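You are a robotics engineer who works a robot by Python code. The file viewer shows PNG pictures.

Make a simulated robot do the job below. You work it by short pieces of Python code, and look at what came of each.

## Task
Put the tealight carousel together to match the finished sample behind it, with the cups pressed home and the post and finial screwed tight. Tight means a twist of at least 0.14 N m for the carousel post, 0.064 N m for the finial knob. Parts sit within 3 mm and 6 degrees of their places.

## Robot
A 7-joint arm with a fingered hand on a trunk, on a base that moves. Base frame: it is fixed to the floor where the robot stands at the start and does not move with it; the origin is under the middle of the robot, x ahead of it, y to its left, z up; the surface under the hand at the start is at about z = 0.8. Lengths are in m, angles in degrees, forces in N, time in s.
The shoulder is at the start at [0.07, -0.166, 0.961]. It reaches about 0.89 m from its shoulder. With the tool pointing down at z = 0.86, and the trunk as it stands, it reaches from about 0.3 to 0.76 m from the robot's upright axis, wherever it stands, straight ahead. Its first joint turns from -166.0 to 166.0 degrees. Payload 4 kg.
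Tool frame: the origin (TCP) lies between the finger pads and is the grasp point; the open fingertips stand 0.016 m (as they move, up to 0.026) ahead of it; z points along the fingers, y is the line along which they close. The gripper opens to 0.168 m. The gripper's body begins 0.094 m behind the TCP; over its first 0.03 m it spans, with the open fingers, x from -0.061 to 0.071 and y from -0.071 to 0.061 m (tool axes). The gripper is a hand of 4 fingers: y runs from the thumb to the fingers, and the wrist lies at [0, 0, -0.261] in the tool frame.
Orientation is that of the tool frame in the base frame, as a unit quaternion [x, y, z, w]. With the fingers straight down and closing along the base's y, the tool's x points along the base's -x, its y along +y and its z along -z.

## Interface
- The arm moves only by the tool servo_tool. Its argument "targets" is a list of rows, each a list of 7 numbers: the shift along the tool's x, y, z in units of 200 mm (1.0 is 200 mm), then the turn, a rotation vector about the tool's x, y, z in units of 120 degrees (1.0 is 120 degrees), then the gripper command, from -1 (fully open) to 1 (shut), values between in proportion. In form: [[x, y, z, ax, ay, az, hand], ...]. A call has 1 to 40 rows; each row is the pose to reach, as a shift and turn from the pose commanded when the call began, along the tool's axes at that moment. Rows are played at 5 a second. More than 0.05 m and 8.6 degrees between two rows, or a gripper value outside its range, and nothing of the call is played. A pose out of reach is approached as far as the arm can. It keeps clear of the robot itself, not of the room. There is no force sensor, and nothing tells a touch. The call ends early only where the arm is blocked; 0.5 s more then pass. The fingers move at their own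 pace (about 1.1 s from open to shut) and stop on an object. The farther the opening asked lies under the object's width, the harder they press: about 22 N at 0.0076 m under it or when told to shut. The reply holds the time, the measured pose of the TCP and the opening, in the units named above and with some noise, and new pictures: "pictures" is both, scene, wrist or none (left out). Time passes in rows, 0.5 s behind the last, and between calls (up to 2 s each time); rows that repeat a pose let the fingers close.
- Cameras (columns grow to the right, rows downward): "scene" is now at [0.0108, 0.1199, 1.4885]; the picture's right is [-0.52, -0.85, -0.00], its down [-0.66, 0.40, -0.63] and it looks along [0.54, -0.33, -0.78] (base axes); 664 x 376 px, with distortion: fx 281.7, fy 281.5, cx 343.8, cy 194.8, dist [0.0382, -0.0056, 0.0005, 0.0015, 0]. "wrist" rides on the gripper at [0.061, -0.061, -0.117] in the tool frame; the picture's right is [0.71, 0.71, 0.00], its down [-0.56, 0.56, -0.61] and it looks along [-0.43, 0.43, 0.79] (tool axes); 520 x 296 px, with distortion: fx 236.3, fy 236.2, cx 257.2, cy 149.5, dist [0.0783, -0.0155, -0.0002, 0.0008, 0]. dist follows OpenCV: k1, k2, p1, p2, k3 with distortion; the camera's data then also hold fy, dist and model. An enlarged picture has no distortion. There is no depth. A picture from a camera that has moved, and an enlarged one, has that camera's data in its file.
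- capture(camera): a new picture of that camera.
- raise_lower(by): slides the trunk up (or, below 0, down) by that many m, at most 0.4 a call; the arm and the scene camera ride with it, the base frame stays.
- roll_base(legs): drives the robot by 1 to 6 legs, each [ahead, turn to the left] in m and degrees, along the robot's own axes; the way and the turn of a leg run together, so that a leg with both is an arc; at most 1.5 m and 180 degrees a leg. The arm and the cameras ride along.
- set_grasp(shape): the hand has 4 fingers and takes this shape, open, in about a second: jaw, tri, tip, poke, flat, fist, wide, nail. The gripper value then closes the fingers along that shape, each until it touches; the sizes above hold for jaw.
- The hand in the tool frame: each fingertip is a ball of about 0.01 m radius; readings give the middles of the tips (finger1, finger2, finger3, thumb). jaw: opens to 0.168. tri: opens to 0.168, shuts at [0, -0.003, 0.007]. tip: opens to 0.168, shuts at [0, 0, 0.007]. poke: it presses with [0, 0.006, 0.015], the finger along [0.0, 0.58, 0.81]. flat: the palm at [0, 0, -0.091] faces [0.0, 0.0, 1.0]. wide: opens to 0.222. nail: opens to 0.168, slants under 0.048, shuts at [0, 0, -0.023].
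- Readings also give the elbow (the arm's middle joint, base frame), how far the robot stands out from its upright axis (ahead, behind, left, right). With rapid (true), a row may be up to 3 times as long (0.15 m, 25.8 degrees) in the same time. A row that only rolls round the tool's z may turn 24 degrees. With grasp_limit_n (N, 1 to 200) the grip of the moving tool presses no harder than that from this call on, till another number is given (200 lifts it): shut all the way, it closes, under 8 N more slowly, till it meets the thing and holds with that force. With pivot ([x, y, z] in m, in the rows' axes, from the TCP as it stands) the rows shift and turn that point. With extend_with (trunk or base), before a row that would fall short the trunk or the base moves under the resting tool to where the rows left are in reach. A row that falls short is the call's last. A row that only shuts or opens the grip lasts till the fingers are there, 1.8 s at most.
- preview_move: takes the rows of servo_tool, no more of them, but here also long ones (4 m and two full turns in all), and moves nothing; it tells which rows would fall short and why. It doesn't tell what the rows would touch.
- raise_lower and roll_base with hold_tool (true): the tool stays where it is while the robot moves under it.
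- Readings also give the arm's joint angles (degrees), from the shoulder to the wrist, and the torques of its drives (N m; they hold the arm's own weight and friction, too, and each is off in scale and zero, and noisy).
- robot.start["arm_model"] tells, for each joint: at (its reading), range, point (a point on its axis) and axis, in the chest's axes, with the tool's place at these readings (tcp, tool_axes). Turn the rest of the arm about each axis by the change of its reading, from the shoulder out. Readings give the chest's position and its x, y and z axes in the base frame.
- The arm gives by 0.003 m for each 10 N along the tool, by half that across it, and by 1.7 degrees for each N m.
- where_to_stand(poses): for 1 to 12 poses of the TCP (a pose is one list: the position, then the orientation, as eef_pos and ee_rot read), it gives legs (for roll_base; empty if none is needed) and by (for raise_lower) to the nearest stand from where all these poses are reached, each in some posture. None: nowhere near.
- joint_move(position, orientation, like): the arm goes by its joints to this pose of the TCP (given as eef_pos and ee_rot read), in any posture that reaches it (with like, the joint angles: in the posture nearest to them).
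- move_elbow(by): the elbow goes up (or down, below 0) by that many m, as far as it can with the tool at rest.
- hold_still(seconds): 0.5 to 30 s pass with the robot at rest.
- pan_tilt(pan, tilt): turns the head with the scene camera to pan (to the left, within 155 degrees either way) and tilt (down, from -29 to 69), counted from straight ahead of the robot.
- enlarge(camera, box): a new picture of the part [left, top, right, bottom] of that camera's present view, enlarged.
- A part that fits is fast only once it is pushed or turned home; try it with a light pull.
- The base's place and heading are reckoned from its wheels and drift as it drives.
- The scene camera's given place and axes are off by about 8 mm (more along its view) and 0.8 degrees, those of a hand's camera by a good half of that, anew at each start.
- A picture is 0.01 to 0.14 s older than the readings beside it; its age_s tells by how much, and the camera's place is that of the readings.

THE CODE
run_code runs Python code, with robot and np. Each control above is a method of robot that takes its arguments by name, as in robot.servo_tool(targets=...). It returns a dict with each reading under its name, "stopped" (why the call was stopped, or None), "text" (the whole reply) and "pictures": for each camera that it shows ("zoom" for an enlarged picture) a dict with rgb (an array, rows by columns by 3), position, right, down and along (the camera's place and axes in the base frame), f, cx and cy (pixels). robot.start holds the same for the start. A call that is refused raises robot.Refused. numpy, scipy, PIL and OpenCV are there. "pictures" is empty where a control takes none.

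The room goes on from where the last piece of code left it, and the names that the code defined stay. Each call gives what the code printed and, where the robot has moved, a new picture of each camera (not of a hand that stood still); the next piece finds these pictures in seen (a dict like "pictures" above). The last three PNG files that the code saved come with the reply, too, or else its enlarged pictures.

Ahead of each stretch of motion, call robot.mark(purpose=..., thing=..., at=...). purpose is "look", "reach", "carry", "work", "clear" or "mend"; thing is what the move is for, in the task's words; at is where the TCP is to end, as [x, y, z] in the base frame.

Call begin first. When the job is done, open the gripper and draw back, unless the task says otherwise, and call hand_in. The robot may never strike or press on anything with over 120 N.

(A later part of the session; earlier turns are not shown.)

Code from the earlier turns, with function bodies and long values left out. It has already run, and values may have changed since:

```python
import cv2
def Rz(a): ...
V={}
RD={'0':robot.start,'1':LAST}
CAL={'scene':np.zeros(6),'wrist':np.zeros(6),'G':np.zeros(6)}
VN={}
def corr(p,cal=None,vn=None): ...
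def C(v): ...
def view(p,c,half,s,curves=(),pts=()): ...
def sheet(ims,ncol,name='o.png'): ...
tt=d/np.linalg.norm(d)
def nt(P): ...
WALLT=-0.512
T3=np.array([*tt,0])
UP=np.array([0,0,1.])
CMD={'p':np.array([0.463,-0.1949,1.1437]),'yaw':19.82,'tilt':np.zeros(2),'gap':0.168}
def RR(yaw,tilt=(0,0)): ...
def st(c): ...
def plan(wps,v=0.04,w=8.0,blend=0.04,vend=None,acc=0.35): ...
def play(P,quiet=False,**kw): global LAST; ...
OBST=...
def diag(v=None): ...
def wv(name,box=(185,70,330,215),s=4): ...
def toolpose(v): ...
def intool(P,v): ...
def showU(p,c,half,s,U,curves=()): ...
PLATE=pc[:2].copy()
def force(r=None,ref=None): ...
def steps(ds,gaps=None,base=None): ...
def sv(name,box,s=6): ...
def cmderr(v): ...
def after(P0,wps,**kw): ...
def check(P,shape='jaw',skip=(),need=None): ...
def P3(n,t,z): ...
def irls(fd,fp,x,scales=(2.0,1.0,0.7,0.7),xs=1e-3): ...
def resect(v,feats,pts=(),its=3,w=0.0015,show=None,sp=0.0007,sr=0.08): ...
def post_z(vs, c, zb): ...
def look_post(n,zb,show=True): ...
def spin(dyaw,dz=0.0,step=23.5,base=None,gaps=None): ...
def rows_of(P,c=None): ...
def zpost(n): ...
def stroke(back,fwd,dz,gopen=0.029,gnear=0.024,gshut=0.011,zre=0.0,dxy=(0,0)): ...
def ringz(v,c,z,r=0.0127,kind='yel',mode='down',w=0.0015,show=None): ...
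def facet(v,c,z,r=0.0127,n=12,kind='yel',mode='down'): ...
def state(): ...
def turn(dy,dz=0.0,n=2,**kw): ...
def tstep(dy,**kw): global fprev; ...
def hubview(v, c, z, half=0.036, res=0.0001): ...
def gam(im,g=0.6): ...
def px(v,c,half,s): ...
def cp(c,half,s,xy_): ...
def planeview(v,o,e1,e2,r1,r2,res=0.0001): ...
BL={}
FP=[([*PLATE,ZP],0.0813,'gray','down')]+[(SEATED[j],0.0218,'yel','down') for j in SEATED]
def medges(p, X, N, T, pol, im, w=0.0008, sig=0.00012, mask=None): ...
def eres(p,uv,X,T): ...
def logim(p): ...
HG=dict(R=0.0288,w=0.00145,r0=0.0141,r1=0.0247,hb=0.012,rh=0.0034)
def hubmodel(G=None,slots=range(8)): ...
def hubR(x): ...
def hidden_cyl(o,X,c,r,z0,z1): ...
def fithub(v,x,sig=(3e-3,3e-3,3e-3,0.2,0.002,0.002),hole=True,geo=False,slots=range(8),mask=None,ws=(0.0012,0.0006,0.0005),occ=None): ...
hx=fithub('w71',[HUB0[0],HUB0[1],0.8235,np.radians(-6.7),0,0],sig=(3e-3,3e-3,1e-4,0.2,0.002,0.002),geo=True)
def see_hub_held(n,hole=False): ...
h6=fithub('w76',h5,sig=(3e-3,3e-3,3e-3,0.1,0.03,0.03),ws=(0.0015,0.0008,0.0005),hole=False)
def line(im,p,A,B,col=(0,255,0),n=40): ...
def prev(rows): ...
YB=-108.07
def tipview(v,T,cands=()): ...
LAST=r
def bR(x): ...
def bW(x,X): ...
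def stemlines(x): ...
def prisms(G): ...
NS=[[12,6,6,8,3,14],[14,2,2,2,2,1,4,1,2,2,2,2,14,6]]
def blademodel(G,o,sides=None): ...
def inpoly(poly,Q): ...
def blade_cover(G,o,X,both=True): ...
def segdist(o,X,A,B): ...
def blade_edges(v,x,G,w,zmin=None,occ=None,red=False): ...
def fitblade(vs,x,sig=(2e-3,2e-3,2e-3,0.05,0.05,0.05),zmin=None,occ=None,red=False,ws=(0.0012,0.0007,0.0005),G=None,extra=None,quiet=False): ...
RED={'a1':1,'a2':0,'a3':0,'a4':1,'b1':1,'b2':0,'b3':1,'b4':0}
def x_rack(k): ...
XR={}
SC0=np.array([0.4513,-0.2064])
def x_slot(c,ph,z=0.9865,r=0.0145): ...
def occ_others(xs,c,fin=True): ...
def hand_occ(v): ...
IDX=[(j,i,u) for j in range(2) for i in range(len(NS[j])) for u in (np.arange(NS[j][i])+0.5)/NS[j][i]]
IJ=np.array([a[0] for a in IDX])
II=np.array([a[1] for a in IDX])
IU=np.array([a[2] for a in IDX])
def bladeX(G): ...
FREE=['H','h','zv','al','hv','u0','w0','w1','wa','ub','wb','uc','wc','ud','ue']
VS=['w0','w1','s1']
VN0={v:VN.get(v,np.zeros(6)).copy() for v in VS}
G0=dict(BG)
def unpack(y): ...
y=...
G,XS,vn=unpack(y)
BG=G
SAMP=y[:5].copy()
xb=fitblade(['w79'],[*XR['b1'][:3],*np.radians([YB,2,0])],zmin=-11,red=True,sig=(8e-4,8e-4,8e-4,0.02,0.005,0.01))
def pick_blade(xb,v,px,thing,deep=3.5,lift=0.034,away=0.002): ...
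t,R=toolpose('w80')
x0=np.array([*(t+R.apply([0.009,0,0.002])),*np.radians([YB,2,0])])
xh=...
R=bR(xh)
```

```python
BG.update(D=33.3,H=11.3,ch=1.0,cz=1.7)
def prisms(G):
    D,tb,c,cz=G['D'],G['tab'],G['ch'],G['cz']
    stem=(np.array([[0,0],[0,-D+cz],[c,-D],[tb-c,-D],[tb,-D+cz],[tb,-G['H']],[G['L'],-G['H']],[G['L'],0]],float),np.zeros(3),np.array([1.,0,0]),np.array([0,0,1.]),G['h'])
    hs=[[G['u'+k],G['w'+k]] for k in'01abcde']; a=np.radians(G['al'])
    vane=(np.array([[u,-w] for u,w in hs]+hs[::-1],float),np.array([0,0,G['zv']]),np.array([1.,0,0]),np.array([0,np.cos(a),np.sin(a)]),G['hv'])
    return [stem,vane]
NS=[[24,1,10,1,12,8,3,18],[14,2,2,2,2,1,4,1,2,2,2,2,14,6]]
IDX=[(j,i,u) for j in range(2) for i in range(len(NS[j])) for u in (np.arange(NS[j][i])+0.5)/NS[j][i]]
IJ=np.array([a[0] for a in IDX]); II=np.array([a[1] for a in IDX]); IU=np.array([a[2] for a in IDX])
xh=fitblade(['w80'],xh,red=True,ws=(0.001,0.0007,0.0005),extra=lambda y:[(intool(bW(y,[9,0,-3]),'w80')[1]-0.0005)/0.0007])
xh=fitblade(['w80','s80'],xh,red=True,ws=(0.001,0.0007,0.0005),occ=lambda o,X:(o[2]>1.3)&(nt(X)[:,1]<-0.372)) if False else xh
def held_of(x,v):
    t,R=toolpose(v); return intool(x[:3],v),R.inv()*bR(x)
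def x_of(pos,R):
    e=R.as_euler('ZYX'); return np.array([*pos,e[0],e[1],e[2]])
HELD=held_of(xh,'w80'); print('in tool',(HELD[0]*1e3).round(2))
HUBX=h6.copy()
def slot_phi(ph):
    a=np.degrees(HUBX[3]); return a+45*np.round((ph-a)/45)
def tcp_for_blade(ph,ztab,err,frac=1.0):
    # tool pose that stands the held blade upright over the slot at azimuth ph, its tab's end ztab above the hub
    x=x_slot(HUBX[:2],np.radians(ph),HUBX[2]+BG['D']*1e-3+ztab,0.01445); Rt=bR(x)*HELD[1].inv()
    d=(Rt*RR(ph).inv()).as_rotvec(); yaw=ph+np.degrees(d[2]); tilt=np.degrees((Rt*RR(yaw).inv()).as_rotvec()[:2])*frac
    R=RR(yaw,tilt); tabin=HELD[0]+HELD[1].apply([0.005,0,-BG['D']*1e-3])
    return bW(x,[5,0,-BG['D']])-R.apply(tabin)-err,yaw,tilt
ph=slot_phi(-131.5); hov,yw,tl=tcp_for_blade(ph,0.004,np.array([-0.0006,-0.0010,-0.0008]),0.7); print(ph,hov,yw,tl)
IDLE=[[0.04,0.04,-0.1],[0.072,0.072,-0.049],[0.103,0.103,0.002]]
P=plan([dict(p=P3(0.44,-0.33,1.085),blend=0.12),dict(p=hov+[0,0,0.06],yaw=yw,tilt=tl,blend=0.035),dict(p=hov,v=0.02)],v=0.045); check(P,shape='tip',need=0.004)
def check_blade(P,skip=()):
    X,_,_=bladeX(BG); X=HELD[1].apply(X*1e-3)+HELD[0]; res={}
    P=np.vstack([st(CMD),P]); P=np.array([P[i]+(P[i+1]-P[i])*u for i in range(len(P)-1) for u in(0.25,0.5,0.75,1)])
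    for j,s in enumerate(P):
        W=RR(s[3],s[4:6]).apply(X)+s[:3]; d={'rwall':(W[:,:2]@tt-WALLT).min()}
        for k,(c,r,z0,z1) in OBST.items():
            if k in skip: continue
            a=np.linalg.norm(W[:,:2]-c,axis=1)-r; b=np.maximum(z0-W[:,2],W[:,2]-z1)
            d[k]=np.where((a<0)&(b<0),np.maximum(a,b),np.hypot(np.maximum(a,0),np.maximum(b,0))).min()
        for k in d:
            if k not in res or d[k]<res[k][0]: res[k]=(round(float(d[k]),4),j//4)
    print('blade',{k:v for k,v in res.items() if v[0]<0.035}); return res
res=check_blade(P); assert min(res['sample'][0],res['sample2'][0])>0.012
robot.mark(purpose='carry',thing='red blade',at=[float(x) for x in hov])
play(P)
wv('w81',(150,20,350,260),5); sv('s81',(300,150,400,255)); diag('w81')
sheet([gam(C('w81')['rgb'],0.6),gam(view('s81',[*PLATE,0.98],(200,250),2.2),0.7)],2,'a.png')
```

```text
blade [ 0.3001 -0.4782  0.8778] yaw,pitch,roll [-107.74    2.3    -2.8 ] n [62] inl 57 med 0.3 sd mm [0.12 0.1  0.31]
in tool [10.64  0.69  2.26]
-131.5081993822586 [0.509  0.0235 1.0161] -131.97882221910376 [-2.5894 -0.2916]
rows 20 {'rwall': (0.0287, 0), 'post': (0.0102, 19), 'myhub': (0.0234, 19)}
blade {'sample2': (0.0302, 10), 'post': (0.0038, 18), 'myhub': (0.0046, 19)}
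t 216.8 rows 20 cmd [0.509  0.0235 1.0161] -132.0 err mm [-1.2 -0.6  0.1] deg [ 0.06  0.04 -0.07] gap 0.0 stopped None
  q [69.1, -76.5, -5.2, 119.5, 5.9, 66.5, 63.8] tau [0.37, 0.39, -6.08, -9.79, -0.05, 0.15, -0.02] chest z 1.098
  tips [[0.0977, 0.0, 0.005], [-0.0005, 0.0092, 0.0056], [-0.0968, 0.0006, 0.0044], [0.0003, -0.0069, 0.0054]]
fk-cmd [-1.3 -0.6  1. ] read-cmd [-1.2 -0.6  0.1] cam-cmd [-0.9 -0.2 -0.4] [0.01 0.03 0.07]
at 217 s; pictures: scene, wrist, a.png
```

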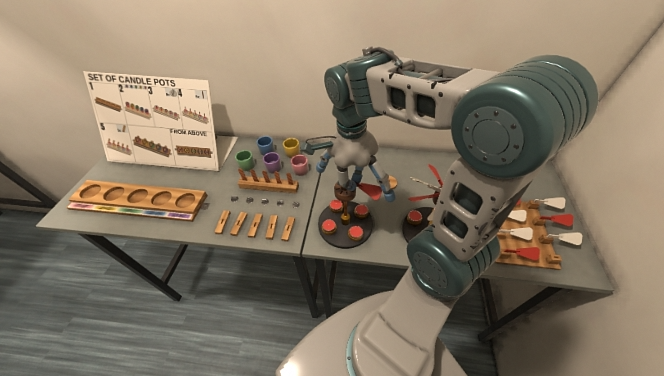

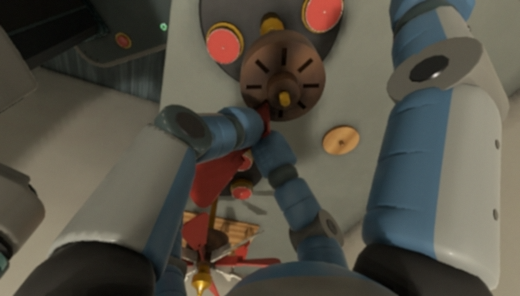

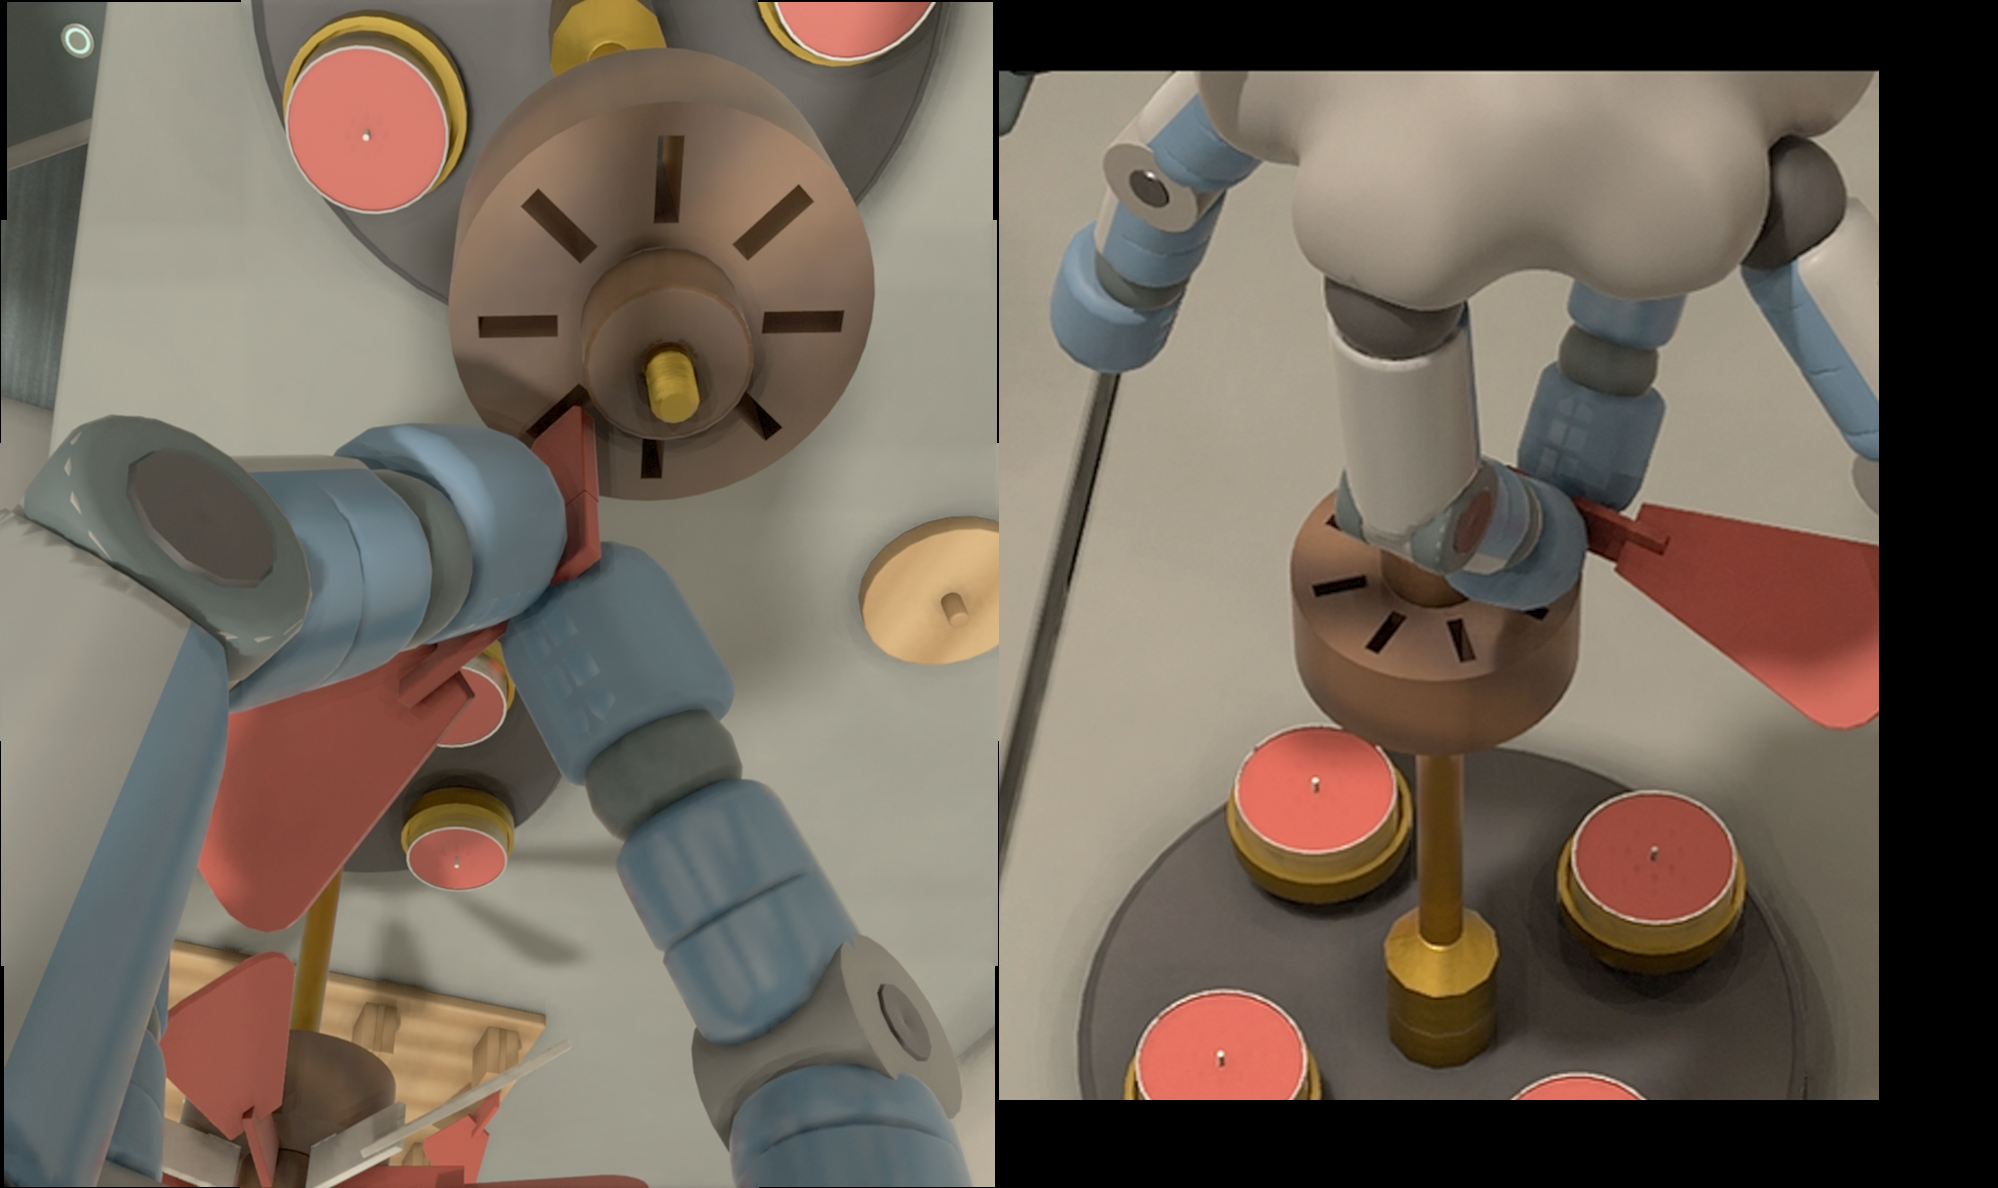

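```python
PLACED={}
def occ_blades(xs):
    def f(o,X):
        h=np.zeros(len(X),bool)
        for x in xs:
            R=bR(x).inv(); ob=R.apply(o-x[:3])*1e3; Xb=R.apply(X-x[:3])*1e3
            for d in([0,0,0],[0.9,0.9,0],[-0.9,0.9,0],[0.9,-0.9,0],[-0.9,-0.9,0]): h|=blade_cover(BG,ob,Xb+d+[0,0,0.3],both=False)
        return h
    return f
def occ_sum(*fs): return lambda o,X:np.any([f(o,X) for f in fs],0)
def placed_x(h=None):
    h=HUBX if h is None else h
    return [np.array([*x_slot(h[:2],np.radians(ph)+h[3]-np.radians(3.5),h[2]+0.0115+dz)[:4],np.radians(1.5),0]) for ph,(k,dz) in PLACED.items()]
def look_slot(n,ph,red,take=True,show=True,held=True,ws=(0.0012,0.0007,0.0005)):
    global HUBX,HELD,XB
    vw,vs='w%d'%n,'s%d'%n
    if take: wv(vw,(165,20,340,235),5); sv(vs,(285,140,405,255))
    t,R=toolpose(vw); x=x_of(t+R.apply(HELD[0]),R*HELD[1])
    # the wrist view is the reference; the hub is found in it, and the scene view is hung on that hub
    h=fithub(vw,HUBX,sig=(2e-3,2e-3,2e-3,0.1,0.01,0.01),hole=False,ws=(0.002,0.0012,0.0006,0.0005),occ=occ_sum(occ_blades([x]+placed_x()),hand_occ(vw))); Uh=fithub.U
    VN[vs]=VN['s75'].copy(); ps=resect(vs,FP,w=0.001,its=2,sp=0.001,sr=0.03)
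    try:
        hs=fithub(vs,HUBX,sig=(2e-3,2e-3,1e-5,0.1,0.005,0.005),hole=False,ws=(0.0015,0.0008),occ=occ_sum(occ_blades([x]+placed_x(h)),hand_occ(vs))); nS=len(fithub.U)
    except Exception as e: hs=HUBX.copy(); nS=0
    base=hs if nS>25 else HUBX
    # shift the wrist view so that its hub lies on the scene's
    VN[vw]=VN.get(vw,np.zeros(6))+np.array([*(base[:3]-h[:3]),0,0,0]); h[:3]=base[:3]; HUBX=h.copy()
    t,R=toolpose(vw); x=x_of(t+R.apply(HELD[0]),R*HELD[1])
    hubocc=lambda o,X:(X[:,2]<h[2]+0.0002)&(np.linalg.norm(X[:,:2]-h[:2],axis=1)<0.029)|hidden_cyl(o,X,h[:3],0.0115,h[2],h[2]+0.0122)|hidden_cyl(o,X,h[:3],0.0035,h[2],h[2]+0.023)
    oc=occ_sum(hubocc,occ_blades(placed_x()))
    x1=fitblade([vw],x,red=red,occ=oc,sig=(1e-3,1e-3,1e-3,0.03,0.03,0.03),ws=ws)
    x=fitblade([vw,vs],x1,red=red,occ=oc,sig=(1e-3,1e-3,1e-3,0.03,0.03,0.03),ws=(0.0008,0.0006,0.0005)); XB=x
    ph=slot_phi(ph); xs=x_slot(h[:2],np.radians(ph),h[2],0.01945)
    for nm,xx in(('wrist',x1),('both',x)):
        d=bR(xs).inv().apply(bW(xx,[5,0,-BG['D']])-xs[:3]); print(nm,'tab off slot: radial %.2f left %.2f up %.2f'%tuple(d*1e3),'yaw %.2f pitch %.2f roll %.2f'%((np.degrees(xx[3])-ph+180)%360-180,*np.degrees(xx[4:])))
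    if held: HELD=held_of(x,vw)
    print('slot',round(ph,2),'in tool',(intool(x[:3],vw)*1e3).round(2),'cmderr',(cmderr(vw)*1e3).round(1))
    if show:
        E={e['v']:e['uv'] for e in fitblade.E}; z=np.zeros((0,2))
        sheet([gam(showU(C(vw),bW(x,[5,0,-20]),(230,260),2,np.vstack([Uh,E.get(vw,z)])),0.55),gam(showU(C(vs),[*h[:2],0.99],(260,260),2,E.get(vs,z)),0.7)],2,'a.png')
    look_slot.d=xs[:3]-bW(x,[5,0,-BG['D']]); look_slot.ph=ph
    return look_slot.d
d=look_slot(81,-131.5,True)
```

```text
hub [0.525  0.0409 0.976 ] ang 3.4 tilt [0.05 0.05] inl 171 of 171 slotpts 117 rms mm 0.037
resect s81 [ 0.18 -0.27 -0.63] [0.   0.01 0.  ] inl 260 of 292 [88, 50, 52, 53, 49]
hub [0.5254 0.0409 0.9754] ang 3.56 tilt [-0.12 -0.01] inl 53 of 59 slotpts 30 rms mm 0.052
blade [0.5152 0.0308 1.0143] yaw,pitch,roll [-131.35    1.1     0.07] n [59] inl 43 med 0.36 sd mm [0.07 0.14 0.28]
blade [0.5154 0.0304 1.0135] yaw,pitch,roll [-131.46    0.75    0.05] n [58, 49] inl 77 med 0.67 sd mm [0.07 0.09 0.21]
wrist tab off slot: radial -0.82 left -0.86 up 5.53 yaw 0.25 pitch 1.10 roll 0.07
both tab off slot: radial -0.38 left -0.50 up 4.77 yaw 0.14 pitch 0.75 roll 0.05
slot -131.6 in tool [10.86  0.53  1.94] cmderr [-1.3 -0.7 -0.3]
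at 217 s; pictures: none, as the robot has not moved
```

```python
def showfit(n,x,name='a.png'):
    vw,vs='w%d'%n,'s%d'%n; E={e['v']:e['uv'] for e in fitblade.E}; z=np.zeros((0,2)); cur=lambda v:[bW(x,blademodel(BG,bR(x).inv().apply(C(v)['position']-x[:3])*1e3)[0])]
    a=showU(C(vw),bW(x,[5,0,-20]),(110,130),4,E.get(vw,z),[np.zeros((13,3))]+cur(vw)); b=showU(C(vw),bW(x,[50,0,-4]),(220,260),2,E.get(vw,z),[np.zeros((13,3))]+cur(vw)); c=showU(C(vs),bW(x,[35,0,-4]),(146,170),3,E.get(vs,z),[np.zeros((13,3))]+cur(vs))
    sheet([gam(a,0.5),gam(b,0.55)],2,name); sheet([gam(c,0.7)],1,'b.png')
showfit(81,XB)
```

```text
at 217 s; pictures: a.png, b.png
```

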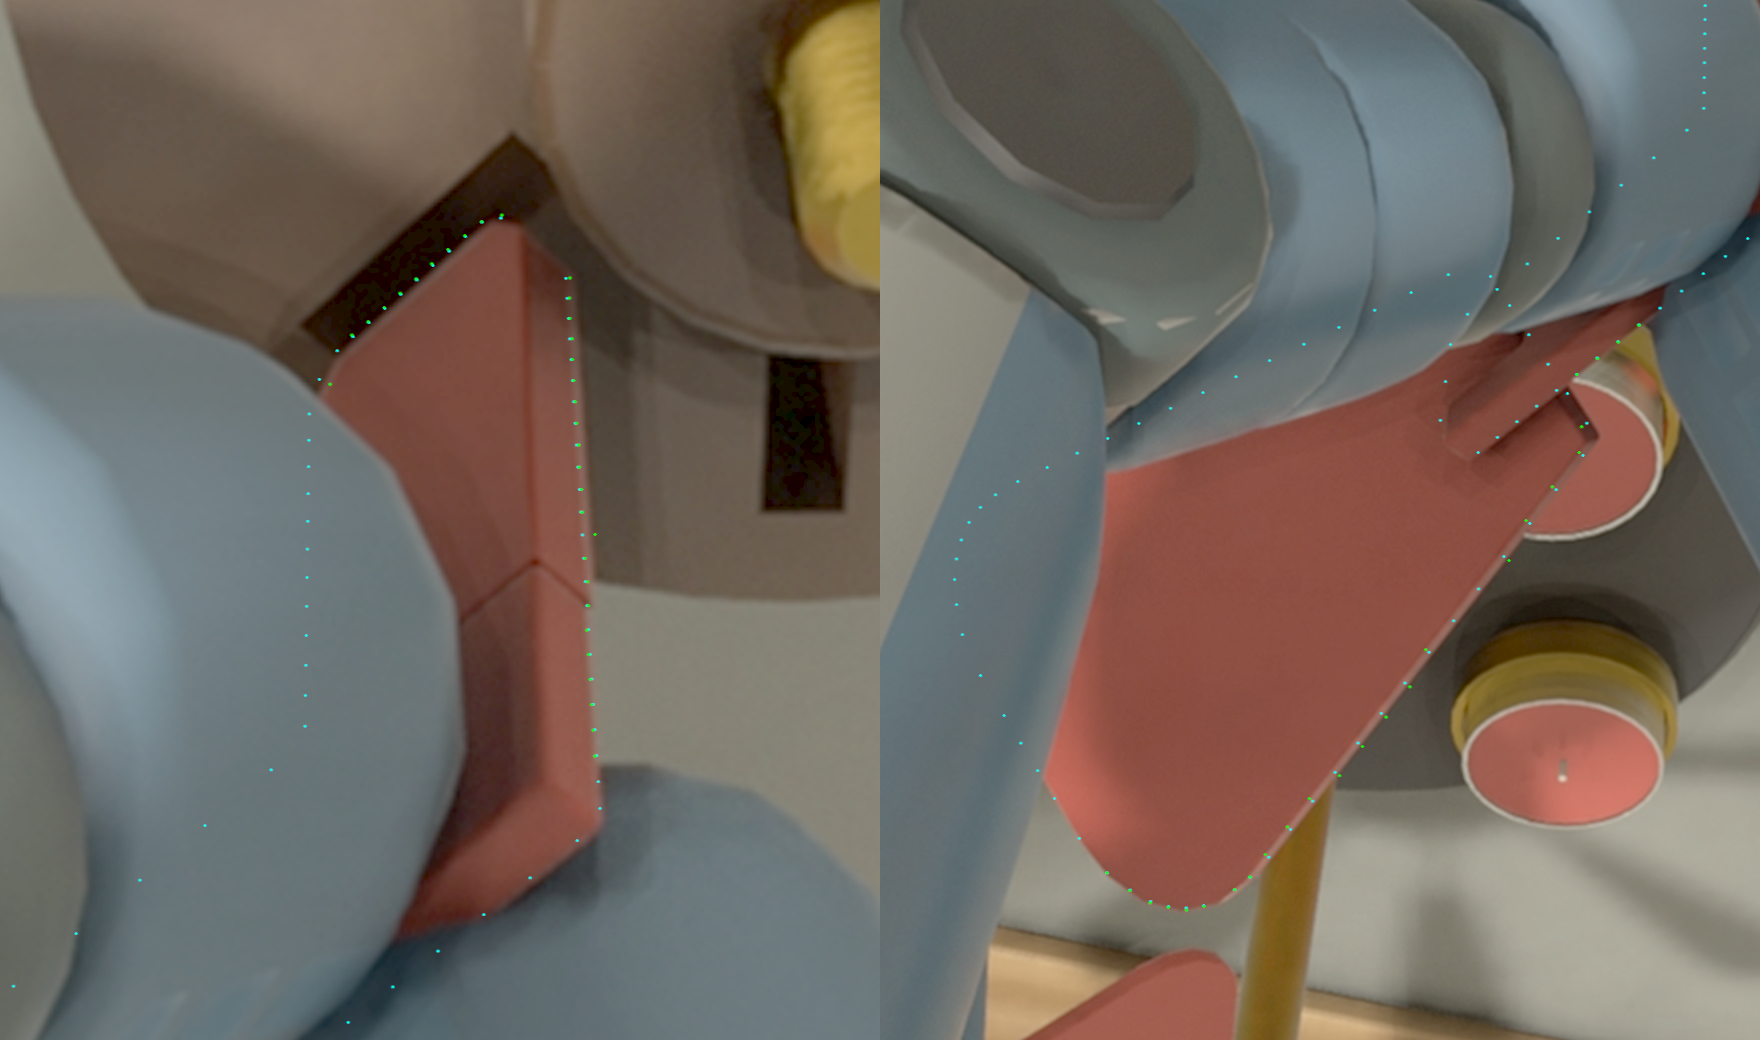

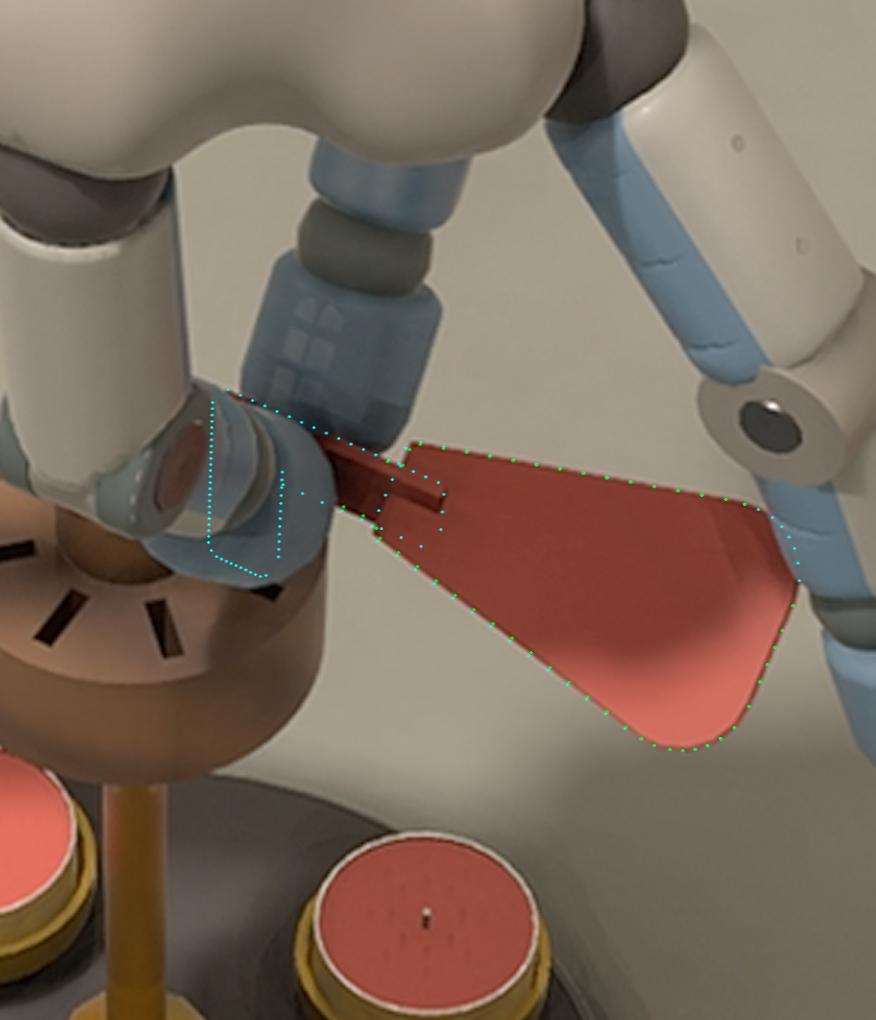

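```python
def logim(p): return cv2.GaussianBlur(p['rgb'].astype(np.float32),(0,0),0.7)/100
for v in V: V[v].pop('log',None)
VN0={v:VN[v].copy() for v in VS}; G0=dict(BG)
y=np.concatenate([SAMP,np.zeros(len(FREE)),np.zeros(18)])
for w in(0.0007,0.0005,0.0005):
    G,XS,vn=unpack(y); BG=G; VN.update(vn)
    E=[(k,blade_edges(v,XS[k],G,max(w,0.0008) if v[0]=='s' else w,-10,occ_others([XS[j] for j in range(8) if j!=k],SC0),k%2==0)) for k in range(8) for v in VS]; E=[(k,e) for k,e in E if len(e['uv'])]
    def fd(y):
        G,XS,vn=unpack(y); X,T,E3=bladeX(G); ps={v:corr(V[v],CAL,vn[v]) for v in VS}; out=[]
        for k,e in E:
            R=bR(XS[k]); ok=e['ok']; out.append(eres(ps[e['v']],e['uv'],R.apply((X+E3*e['S'][:,None])[ok]*1e-3)+XS[k][:3],R.apply(T[ok]))/e['sd'])
        return np.concatenate(out)
    y=irls(fd,lambda y:np.concatenate([y[5:5+len(FREE)]/0.003,y[5+len(FREE):]/np.tile([5e-4]*3+[0.001]*3,3)]),y,scales=(2,1,0.8))
    r=fd(y); print(w,len(r),np.median(np.abs(r)).round(2),(np.abs(r)<2).mean().round(2))
G,XS,vn=unpack(y); BG=G; VN.update(vn); SAMP=y[:5].copy(); print(y[:4].round(5),np.degrees(y[4])); print({k:round(float(v),2) for k,v in G.items()})
hx=fithub('w71',hx,sig=(3e-3,3e-3,1e-4,0.2,0.002,0.002),geo=True); HG.update({k:float(v) for k,v in fithub.G.items()}); print({k:round(v*1e3,2) for k,v in HG.items()})
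d=look_slot(81,-131.5,True,take=False,show=False); showfit(81,XB)
fitblade(['w80'],xh,red=True); print(intool(xh[:3],'w80'))
```

```text
0.0007 1378 0.36 0.95
0.0005 1375 0.37 0.96
0.0005 1372 0.37 0.97
[ 0.4514 -0.2063  0.9875  0.0144] 1.9418277161650928
{'H': 11.5, 'h': 1.27, 'tab': 10.0, 'D': 33.3, 'L': 35.0, 'zv': -3.71, 'al': 40.23, 'hv': 1.02, 'u0': 27.26, 'w0': 6.89, 'u1': 73.0, 'w1': 17.15, 'ua': 77.0, 'wa': 17.27, 'ub': 79.91, 'wb': 16.06, 'uc': 82.69, 'wc': 13.82, 'ud': 84.81, 'wd': 9.7, 'ue': 84.9, 'we': 5.0, 'ch': 1.0, 'cz': 1.7}
hub [ 0.6687 -0.2254  0.8235] ang -7.45 tilt [ 0.06 -0.08] inl 208 of 208 slotpts 123 rms mm 0.018
{'R': 28.89, 'w': 1.59, 'r0': 14.04, 'r1': 24.88, 'hb': 12.05, 'rh': 3.3}
hub [0.5254 0.0409 0.9753] ang 3.41 tilt [0.02 0.04] inl 173 of 173 slotpts 116 rms mm 0.012
resect s81 [ 0.18 -0.27 -0.63] [0.   0.01 0.  ] inl 260 of 292 [88, 50, 52, 53, 49]
hub [0.5254 0.0409 0.9754] ang 3.39 tilt [0.01 0.14] inl 55 of 58 slotpts 30 rms mm 0.037
blade [0.5153 0.0309 1.0143] yaw,pitch,roll [-131.19    1.02    0.42] n [57] inl 57 med 0.39 sd mm [0.08 0.16 0.32]
blade [0.5154 0.0302 1.0134] yaw,pitch,roll [-131.3     0.71    0.25] n [57, 48] inl 99 med 0.35 sd mm [0.07 0.09 0.2 ]
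wrist tab off slot: radial -0.87 left -0.63 up 5.59 yaw 0.40 pitch 1.02 roll 0.42
both tab off slot: radial -0.29 left -0.20 up 4.67 yaw 0.29 pitch 0.71 roll 0.25
slot -131.59 in tool [10.78  0.72  2.11] cmderr [-1.3 -0.6 -0.3]
blade [ 0.2999 -0.4778  0.8782] yaw,pitch,roll [-107.51    2.31   -2.82] n [64] inl 64 med 0.19 sd mm [0.1  0.1  0.25]
[0.0106 0.0007 0.0023]
at 217 s; pictures: a.png, b.png
```

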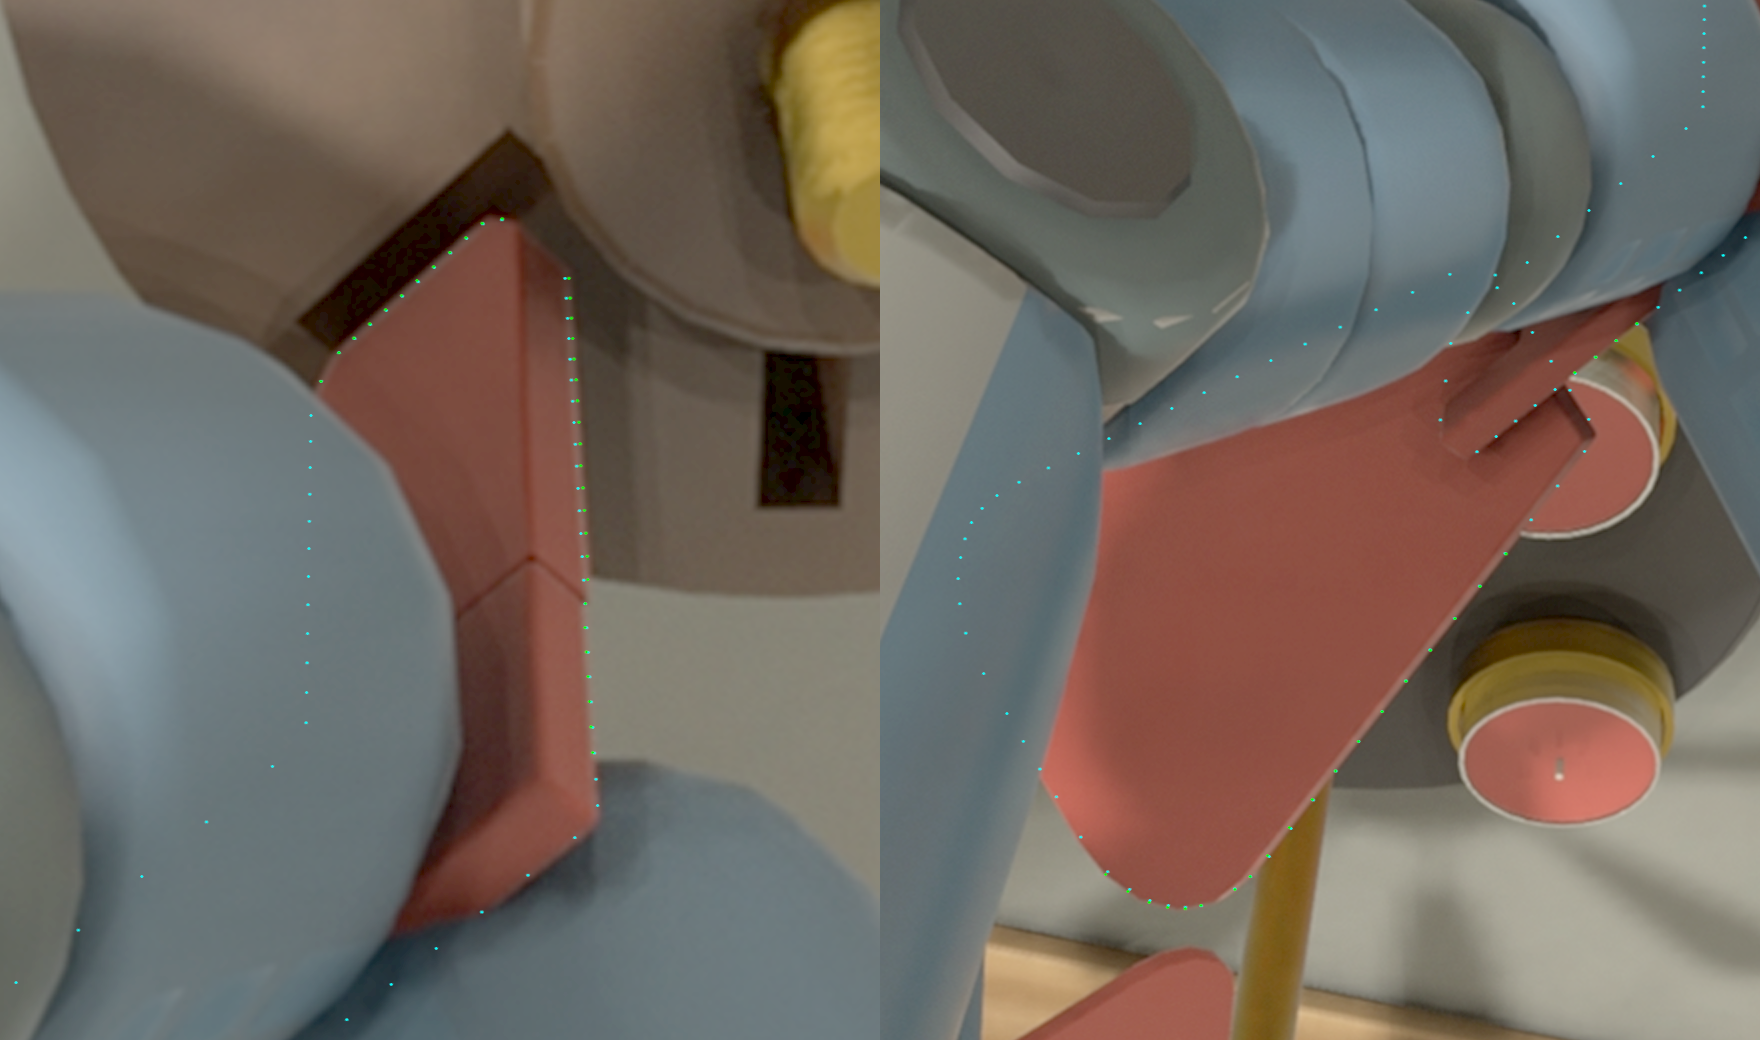

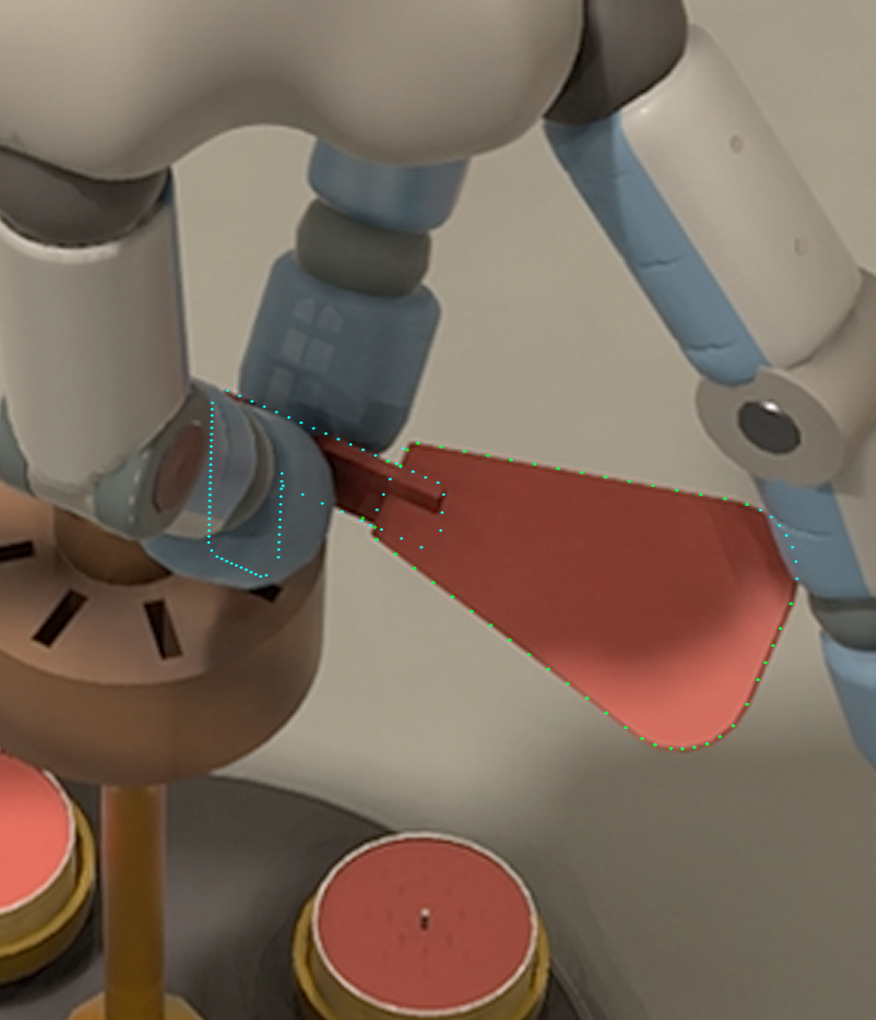

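```python
REF=LAST
dd=np.array([d[0],d[1],0])*0.7; up=-d[2]
P=steps([dd-UP*z for z in(0.0015,up-0.001,up+0.001,up+0.004)])
robot.mark(purpose='carry',thing='red blade',at=[float(x) for x in P[-1][:3]])
play(P); print('force',force(ref=REF))
d=look_slot(82,-131.5,True,show=False); showfit(82,XB)
```

```text
t 217.8 rows 4 cmd [0.509  0.0232 1.0074] -132.0 err mm [-1.2 -0.3  1.5] deg [0.06 0.05 0.03] gap 0.0 stopped None
  q [69.2, -76.4, -4.5, 120.7, 5.5, 64.6, 64.0] tau [0.14, -0.3, -6.22, -8.66, 0.05, -0.01, 0.07] chest z 1.098
  tips [[0.0977, 0.0, 0.005], [-0.0005, 0.0092, 0.0056], [-0.0968, 0.0006, 0.0044], [0.0003, -0.0069, 0.0054]]
force [ 1.8 -0.7  0.7]
hub [0.525  0.0404 0.9763] ang 5.55 tilt [-0.06  0.04] inl 161 of 162 slotpts 107 rms mm 0.014
resect s82 [ 0.16 -0.31 -0.65] [-0.    0.01  0.  ] inl 260 of 293 [91, 49, 52, 53, 48]
hub [0.5255 0.0405 0.9754] ang 5.6 tilt [-0.1   0.04] inl 39 of 39 slotpts 13 rms mm 0.04
blade [0.5159 0.0301 1.0045] yaw,pitch,roll [-131.29    0.82    1.15] n [38] inl 38 med 0.32 sd mm [0.1  0.55 0.78]
blade [0.5159 0.03   1.0043] yaw,pitch,roll [-131.3     0.75    1.31] n [38, 49] inl 84 med 0.27 sd mm [0.07 0.09 0.2 ]
wrist tab off slot: radial -0.73 left -0.27 up -4.26 yaw -1.84 pitch 0.82 roll 1.15
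both tab off slot: radial -0.61 left -0.12 up -4.44 yaw -1.85 pitch 0.75 roll 1.31
slot -129.45 in tool [10.62  0.78  2.2 ] cmderr [-0.8 -0.5 -0.6]
at 218 s; pictures: scene, wrist, a.png, b.png
```

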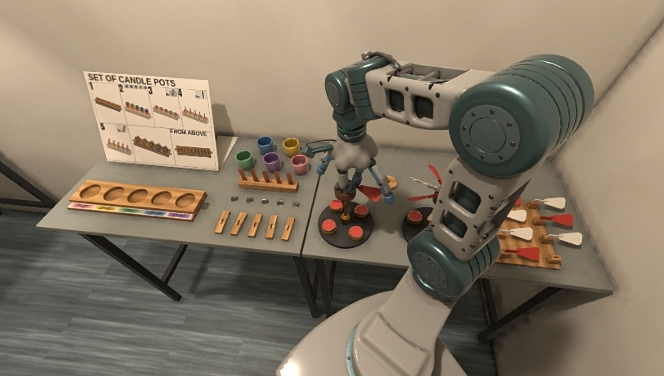

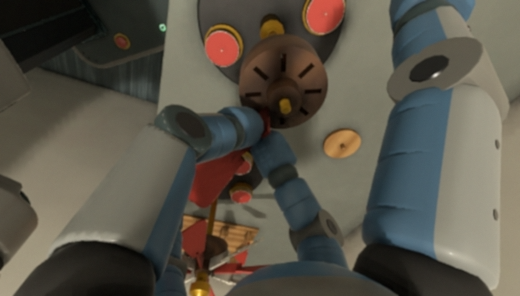

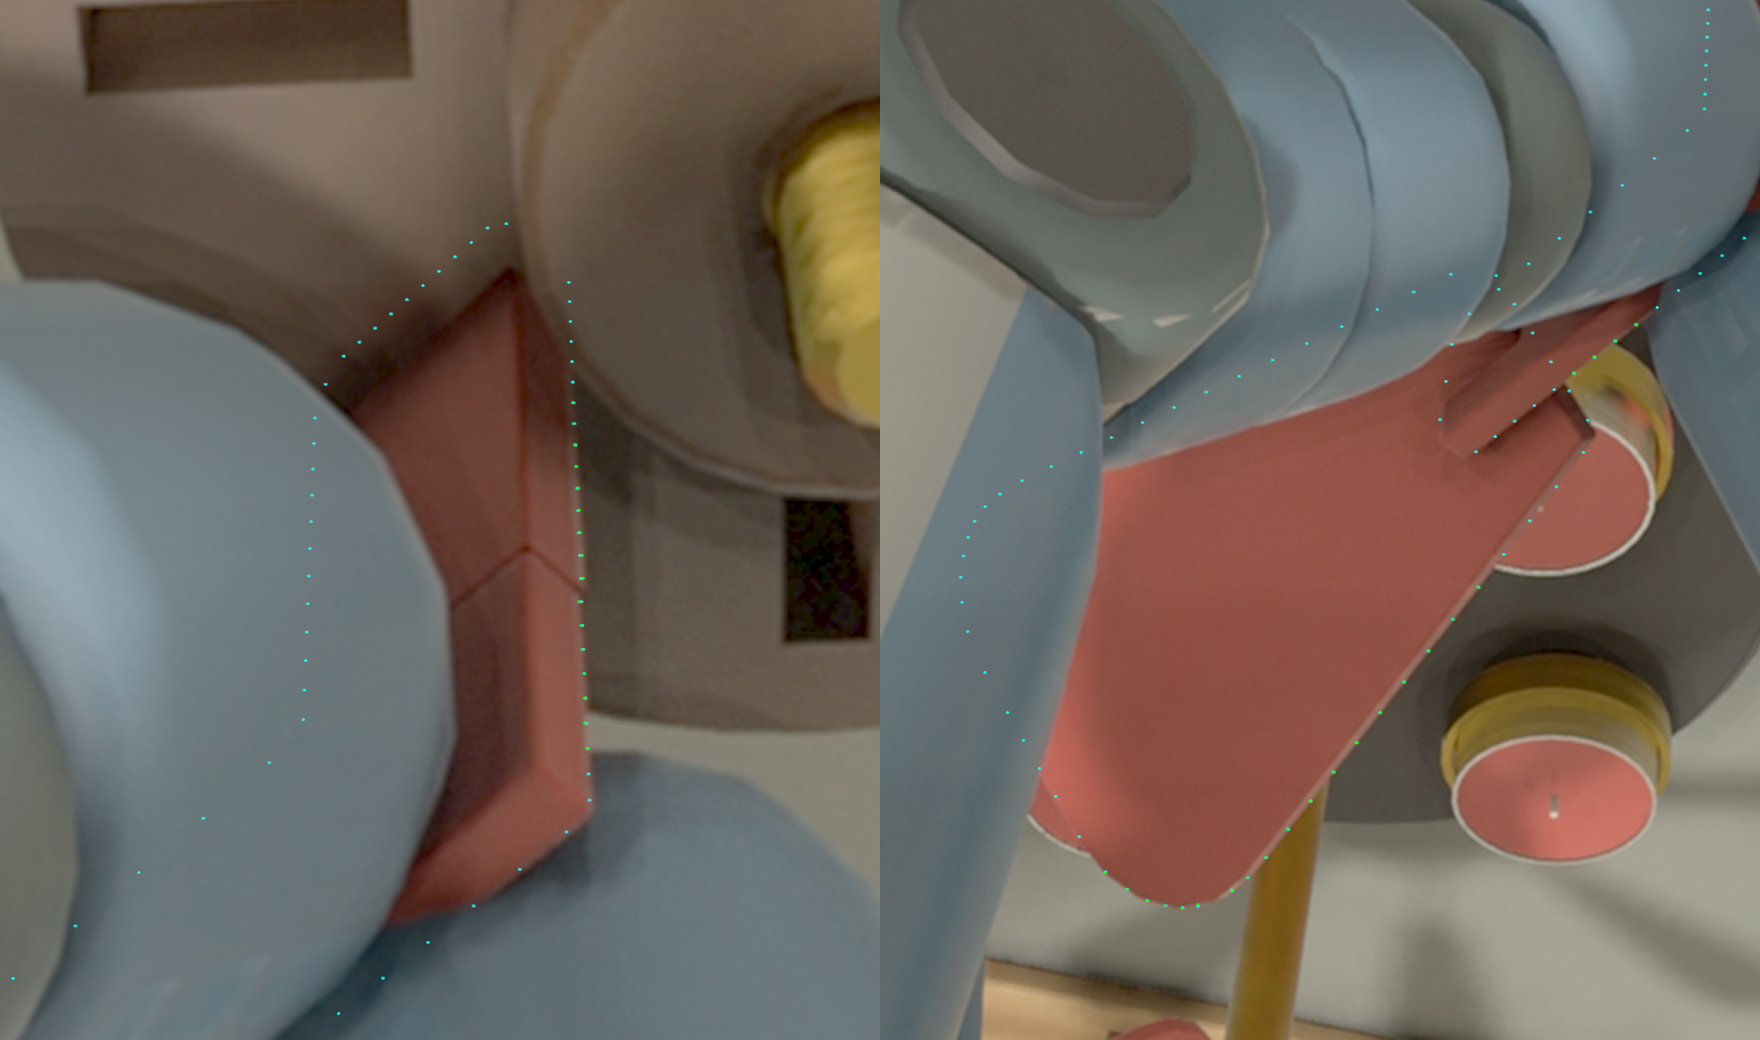

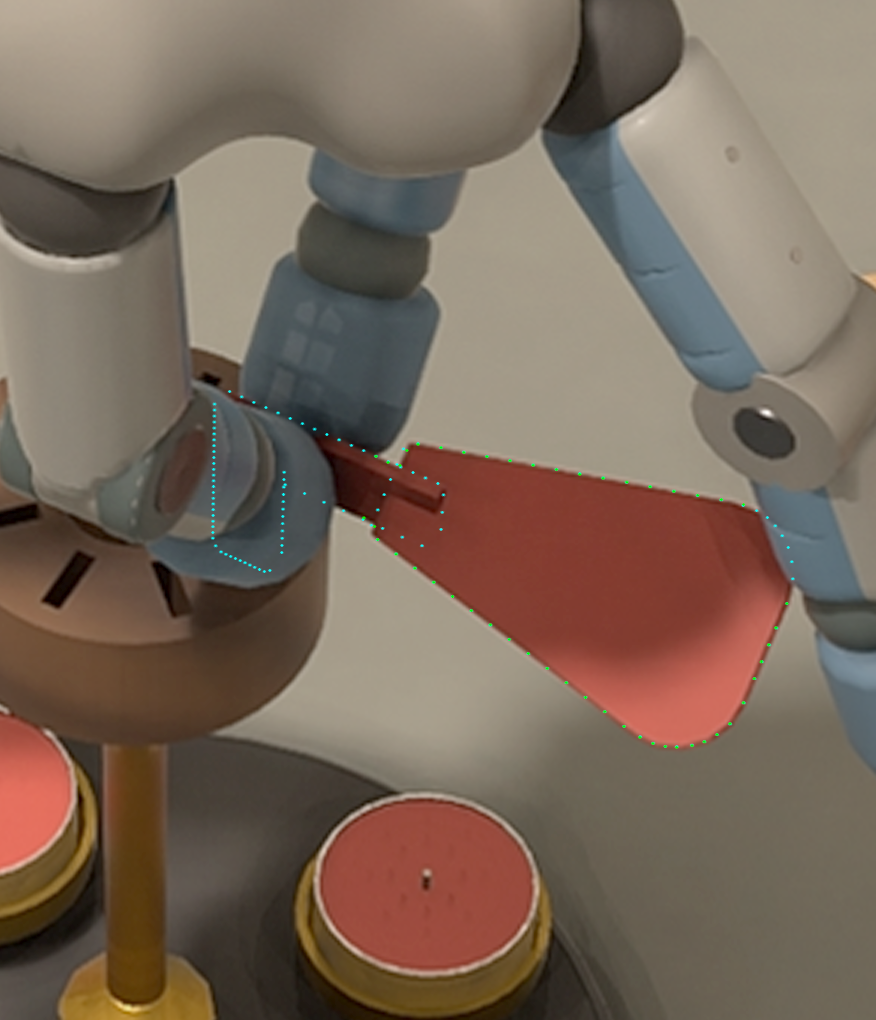

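```python
def seat_blade(ztop,thing,gopen=0.012,rise=0.045,k=0.7):
    dd=np.array([*look_slot.d[:2],0])*k; drop=XB[2]-ztop
    P=steps([dd-UP*z for z in(0.2*drop,0.5*drop,0.8*drop,drop)])
    robot.mark(purpose='carry',thing=thing,at=[float(x) for x in P[-1][:3]])
    play(P); print('force',force(ref=REF))
seat_blade(0.9887,'red blade')
d=look_slot(83,-131.5,True,show=False)
P=after(steps([0],[0.012]),[dict(d=[0,0,0.045],gap=0.022)],v=0.025)
robot.mark(purpose='clear',thing='red blade',at=[float(x) for x in P[-1][:3]])
play(P)
def look_placed(n,ph,red,z0=0.988):
    global HUBX
    vw,vs='w%d'%n,'s%d'%n
    wv(vw,(150,0,360,215),5); sv(vs,(285,140,405,255))
    VN[vs]=VN['s75'].copy(); resect(vs,FP,w=0.001,its=2,sp=0.001,sr=0.03)
    x=x_slot(HUBX[:2],np.radians(slot_phi(ph)),z0)
    h=fithub(vw,HUBX,sig=(2e-3,2e-3,2e-3,0.1,0.01,0.01),hole=False,ws=(0.002,0.0012,0.0006,0.0005),occ=occ_sum(occ_blades([x]+placed_x()),hand_occ(vw)))
    hs=fithub(vs,[*HUBX[:3],h[3],0,0],sig=(2e-3,2e-3,1e-5,0.1,0.005,0.005),hole=False,ws=(0.0015,0.0008),occ=occ_sum(occ_blades([x]+placed_x(h)),hand_occ(vs)))
    base=hs if len(fithub.U)>25 else HUBX
    VN[vw]=np.array([*(base[:3]-h[:3]),0,0,0]); h[:3]=base[:3]; HUBX=h.copy()
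    x=x_slot(h[:2],np.radians(slot_phi(ph)),z0); x[4]=0.02
    hubocc=lambda o,X:(X[:,2]<h[2]+0.0008)&(np.linalg.norm(X[:,:2]-h[:2],axis=1)<0.029)|hidden_cyl(o,X,h[:3],0.0115,h[2],h[2]+0.0122)|hidden_cyl(o,X,h[:3],0.0035,h[2],h[2]+0.023)
    x=fitblade([vw,vs],x,red=red,occ=occ_sum(hubocc,occ_blades(placed_x())),sig=(1e-3,1e-3,2e-3,0.04,0.03,0.03),ws=(0.002,0.0012,0.0007,0.0005))
    print('stem top over hub top mm',((x[2]-h[2])*1e3).round(2),'r',(np.linalg.norm(x[:2]-h[:2])*1e3).round(2),'yaw off',((np.degrees(x[3])-slot_phi(ph)+180)%360-180).round(2))
    return x
xp=look_placed(84,-131.5,True); showfit(84,xp)
```

```text
t 218.8 rows 4 cmd [0.5088 0.0228 0.9918] -132.0 err mm [-0.7 -0.6  2.3] deg [0.06 0.05 0.03] gap 0.0 stopped None
  q [69.3, -76.3, -3.4, 122.6, 4.9, 61.7, 64.5] tau [-0.42, 0.77, -4.52, -7.91, 0.16, -0.35, -0.03] chest z 1.0972
  tips [[0.0977, 0.0, 0.005], [-0.0005, 0.0092, 0.0056], [-0.0968, 0.0006, 0.0044], [0.0003, -0.0069, 0.0054]]
force [-1.2 -0.6  7.4]
hub [0.5255 0.0402 0.9761] ang 4.92 tilt [ 0.53 -0.65] inl 143 of 146 slotpts 96 rms mm 0.017
resect s83 [ 0.2  -0.25 -0.68] [-0.  0.  0.] inl 263 of 297 [92, 48, 52, 56, 49]
hub [0.5256 0.0403 0.9754] ang 5.61 tilt [-0.07  0.02] inl 11 of 12 slotpts 0 rms mm 0.027
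blade [0.5154 0.0297 0.9904] yaw,pitch,roll [-132.05    0.71    2.13] n [25] inl 23 med 0.28 sd mm [0.12 0.55 0.78]
blade [0.5154 0.029  0.9899] yaw,pitch,roll [-131.78    1.55    2.08] n [25, 49] inl 73 med 0.24 sd mm [0.09 0.13 0.26]
wrist tab off slot: radial -0.00 left 0.29 up -18.25 yaw -1.97 pitch 0.71 roll 2.13
both tab off slot: radial 0.00 left 0.74 up -18.80 yaw -1.70 pitch 1.55 roll 2.08
slot -130.08 in tool [10.19  1.49  2.45] cmderr [-1.3 -0.3  0.8]
t 220.9 rows 5 cmd [0.5088 0.0228 1.0368] -132.0 err mm [-0.2  0.4  0.9] deg [0.06 0.05 0.03] gap 0.021 stopped None
  q [67.7, -75.2, -7.1, 117.2, 7.0, 70.6, 62.6] tau [-0.41, 0.28, -5.66, -9.77, 0.14, 0.16, -0.02] chest z 1.0971
  tips [[0.1233, -0.0003, -0.0133], [0.0003, 0.0209, 0.0073], [-0.1241, 0.0001, -0.0122], [-0.0004, -0.021, 0.0067]]
resect s84 [ 0.13 -0.34 -0.54] [ 0.    0.01 -0.  ] inl 260 of 292 [89, 49, 52, 54, 48]
hub [0.5259 0.0404 0.9761] ang 2.57 tilt [ 0.09 -0.05] inl 175 of 176 slotpts 112 rms mm 0.013
hub [0.5259 0.0404 0.9754] ang 2.52 tilt [-0.04 -0.  ] inl 92 of 94 slotpts 59 rms mm 0.03
blade [0.5158 0.0294 0.9879] yaw,pitch,roll [-132.01    2.06   -0.62] n [48, 71] inl 119 med 0.39 sd mm [0.05 0.07 0.15]
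stem top over hub top mm 12.57 r 14.97 yaw off 0.42
at 221 s; pictures: scene, wrist, a.png, b.png
```

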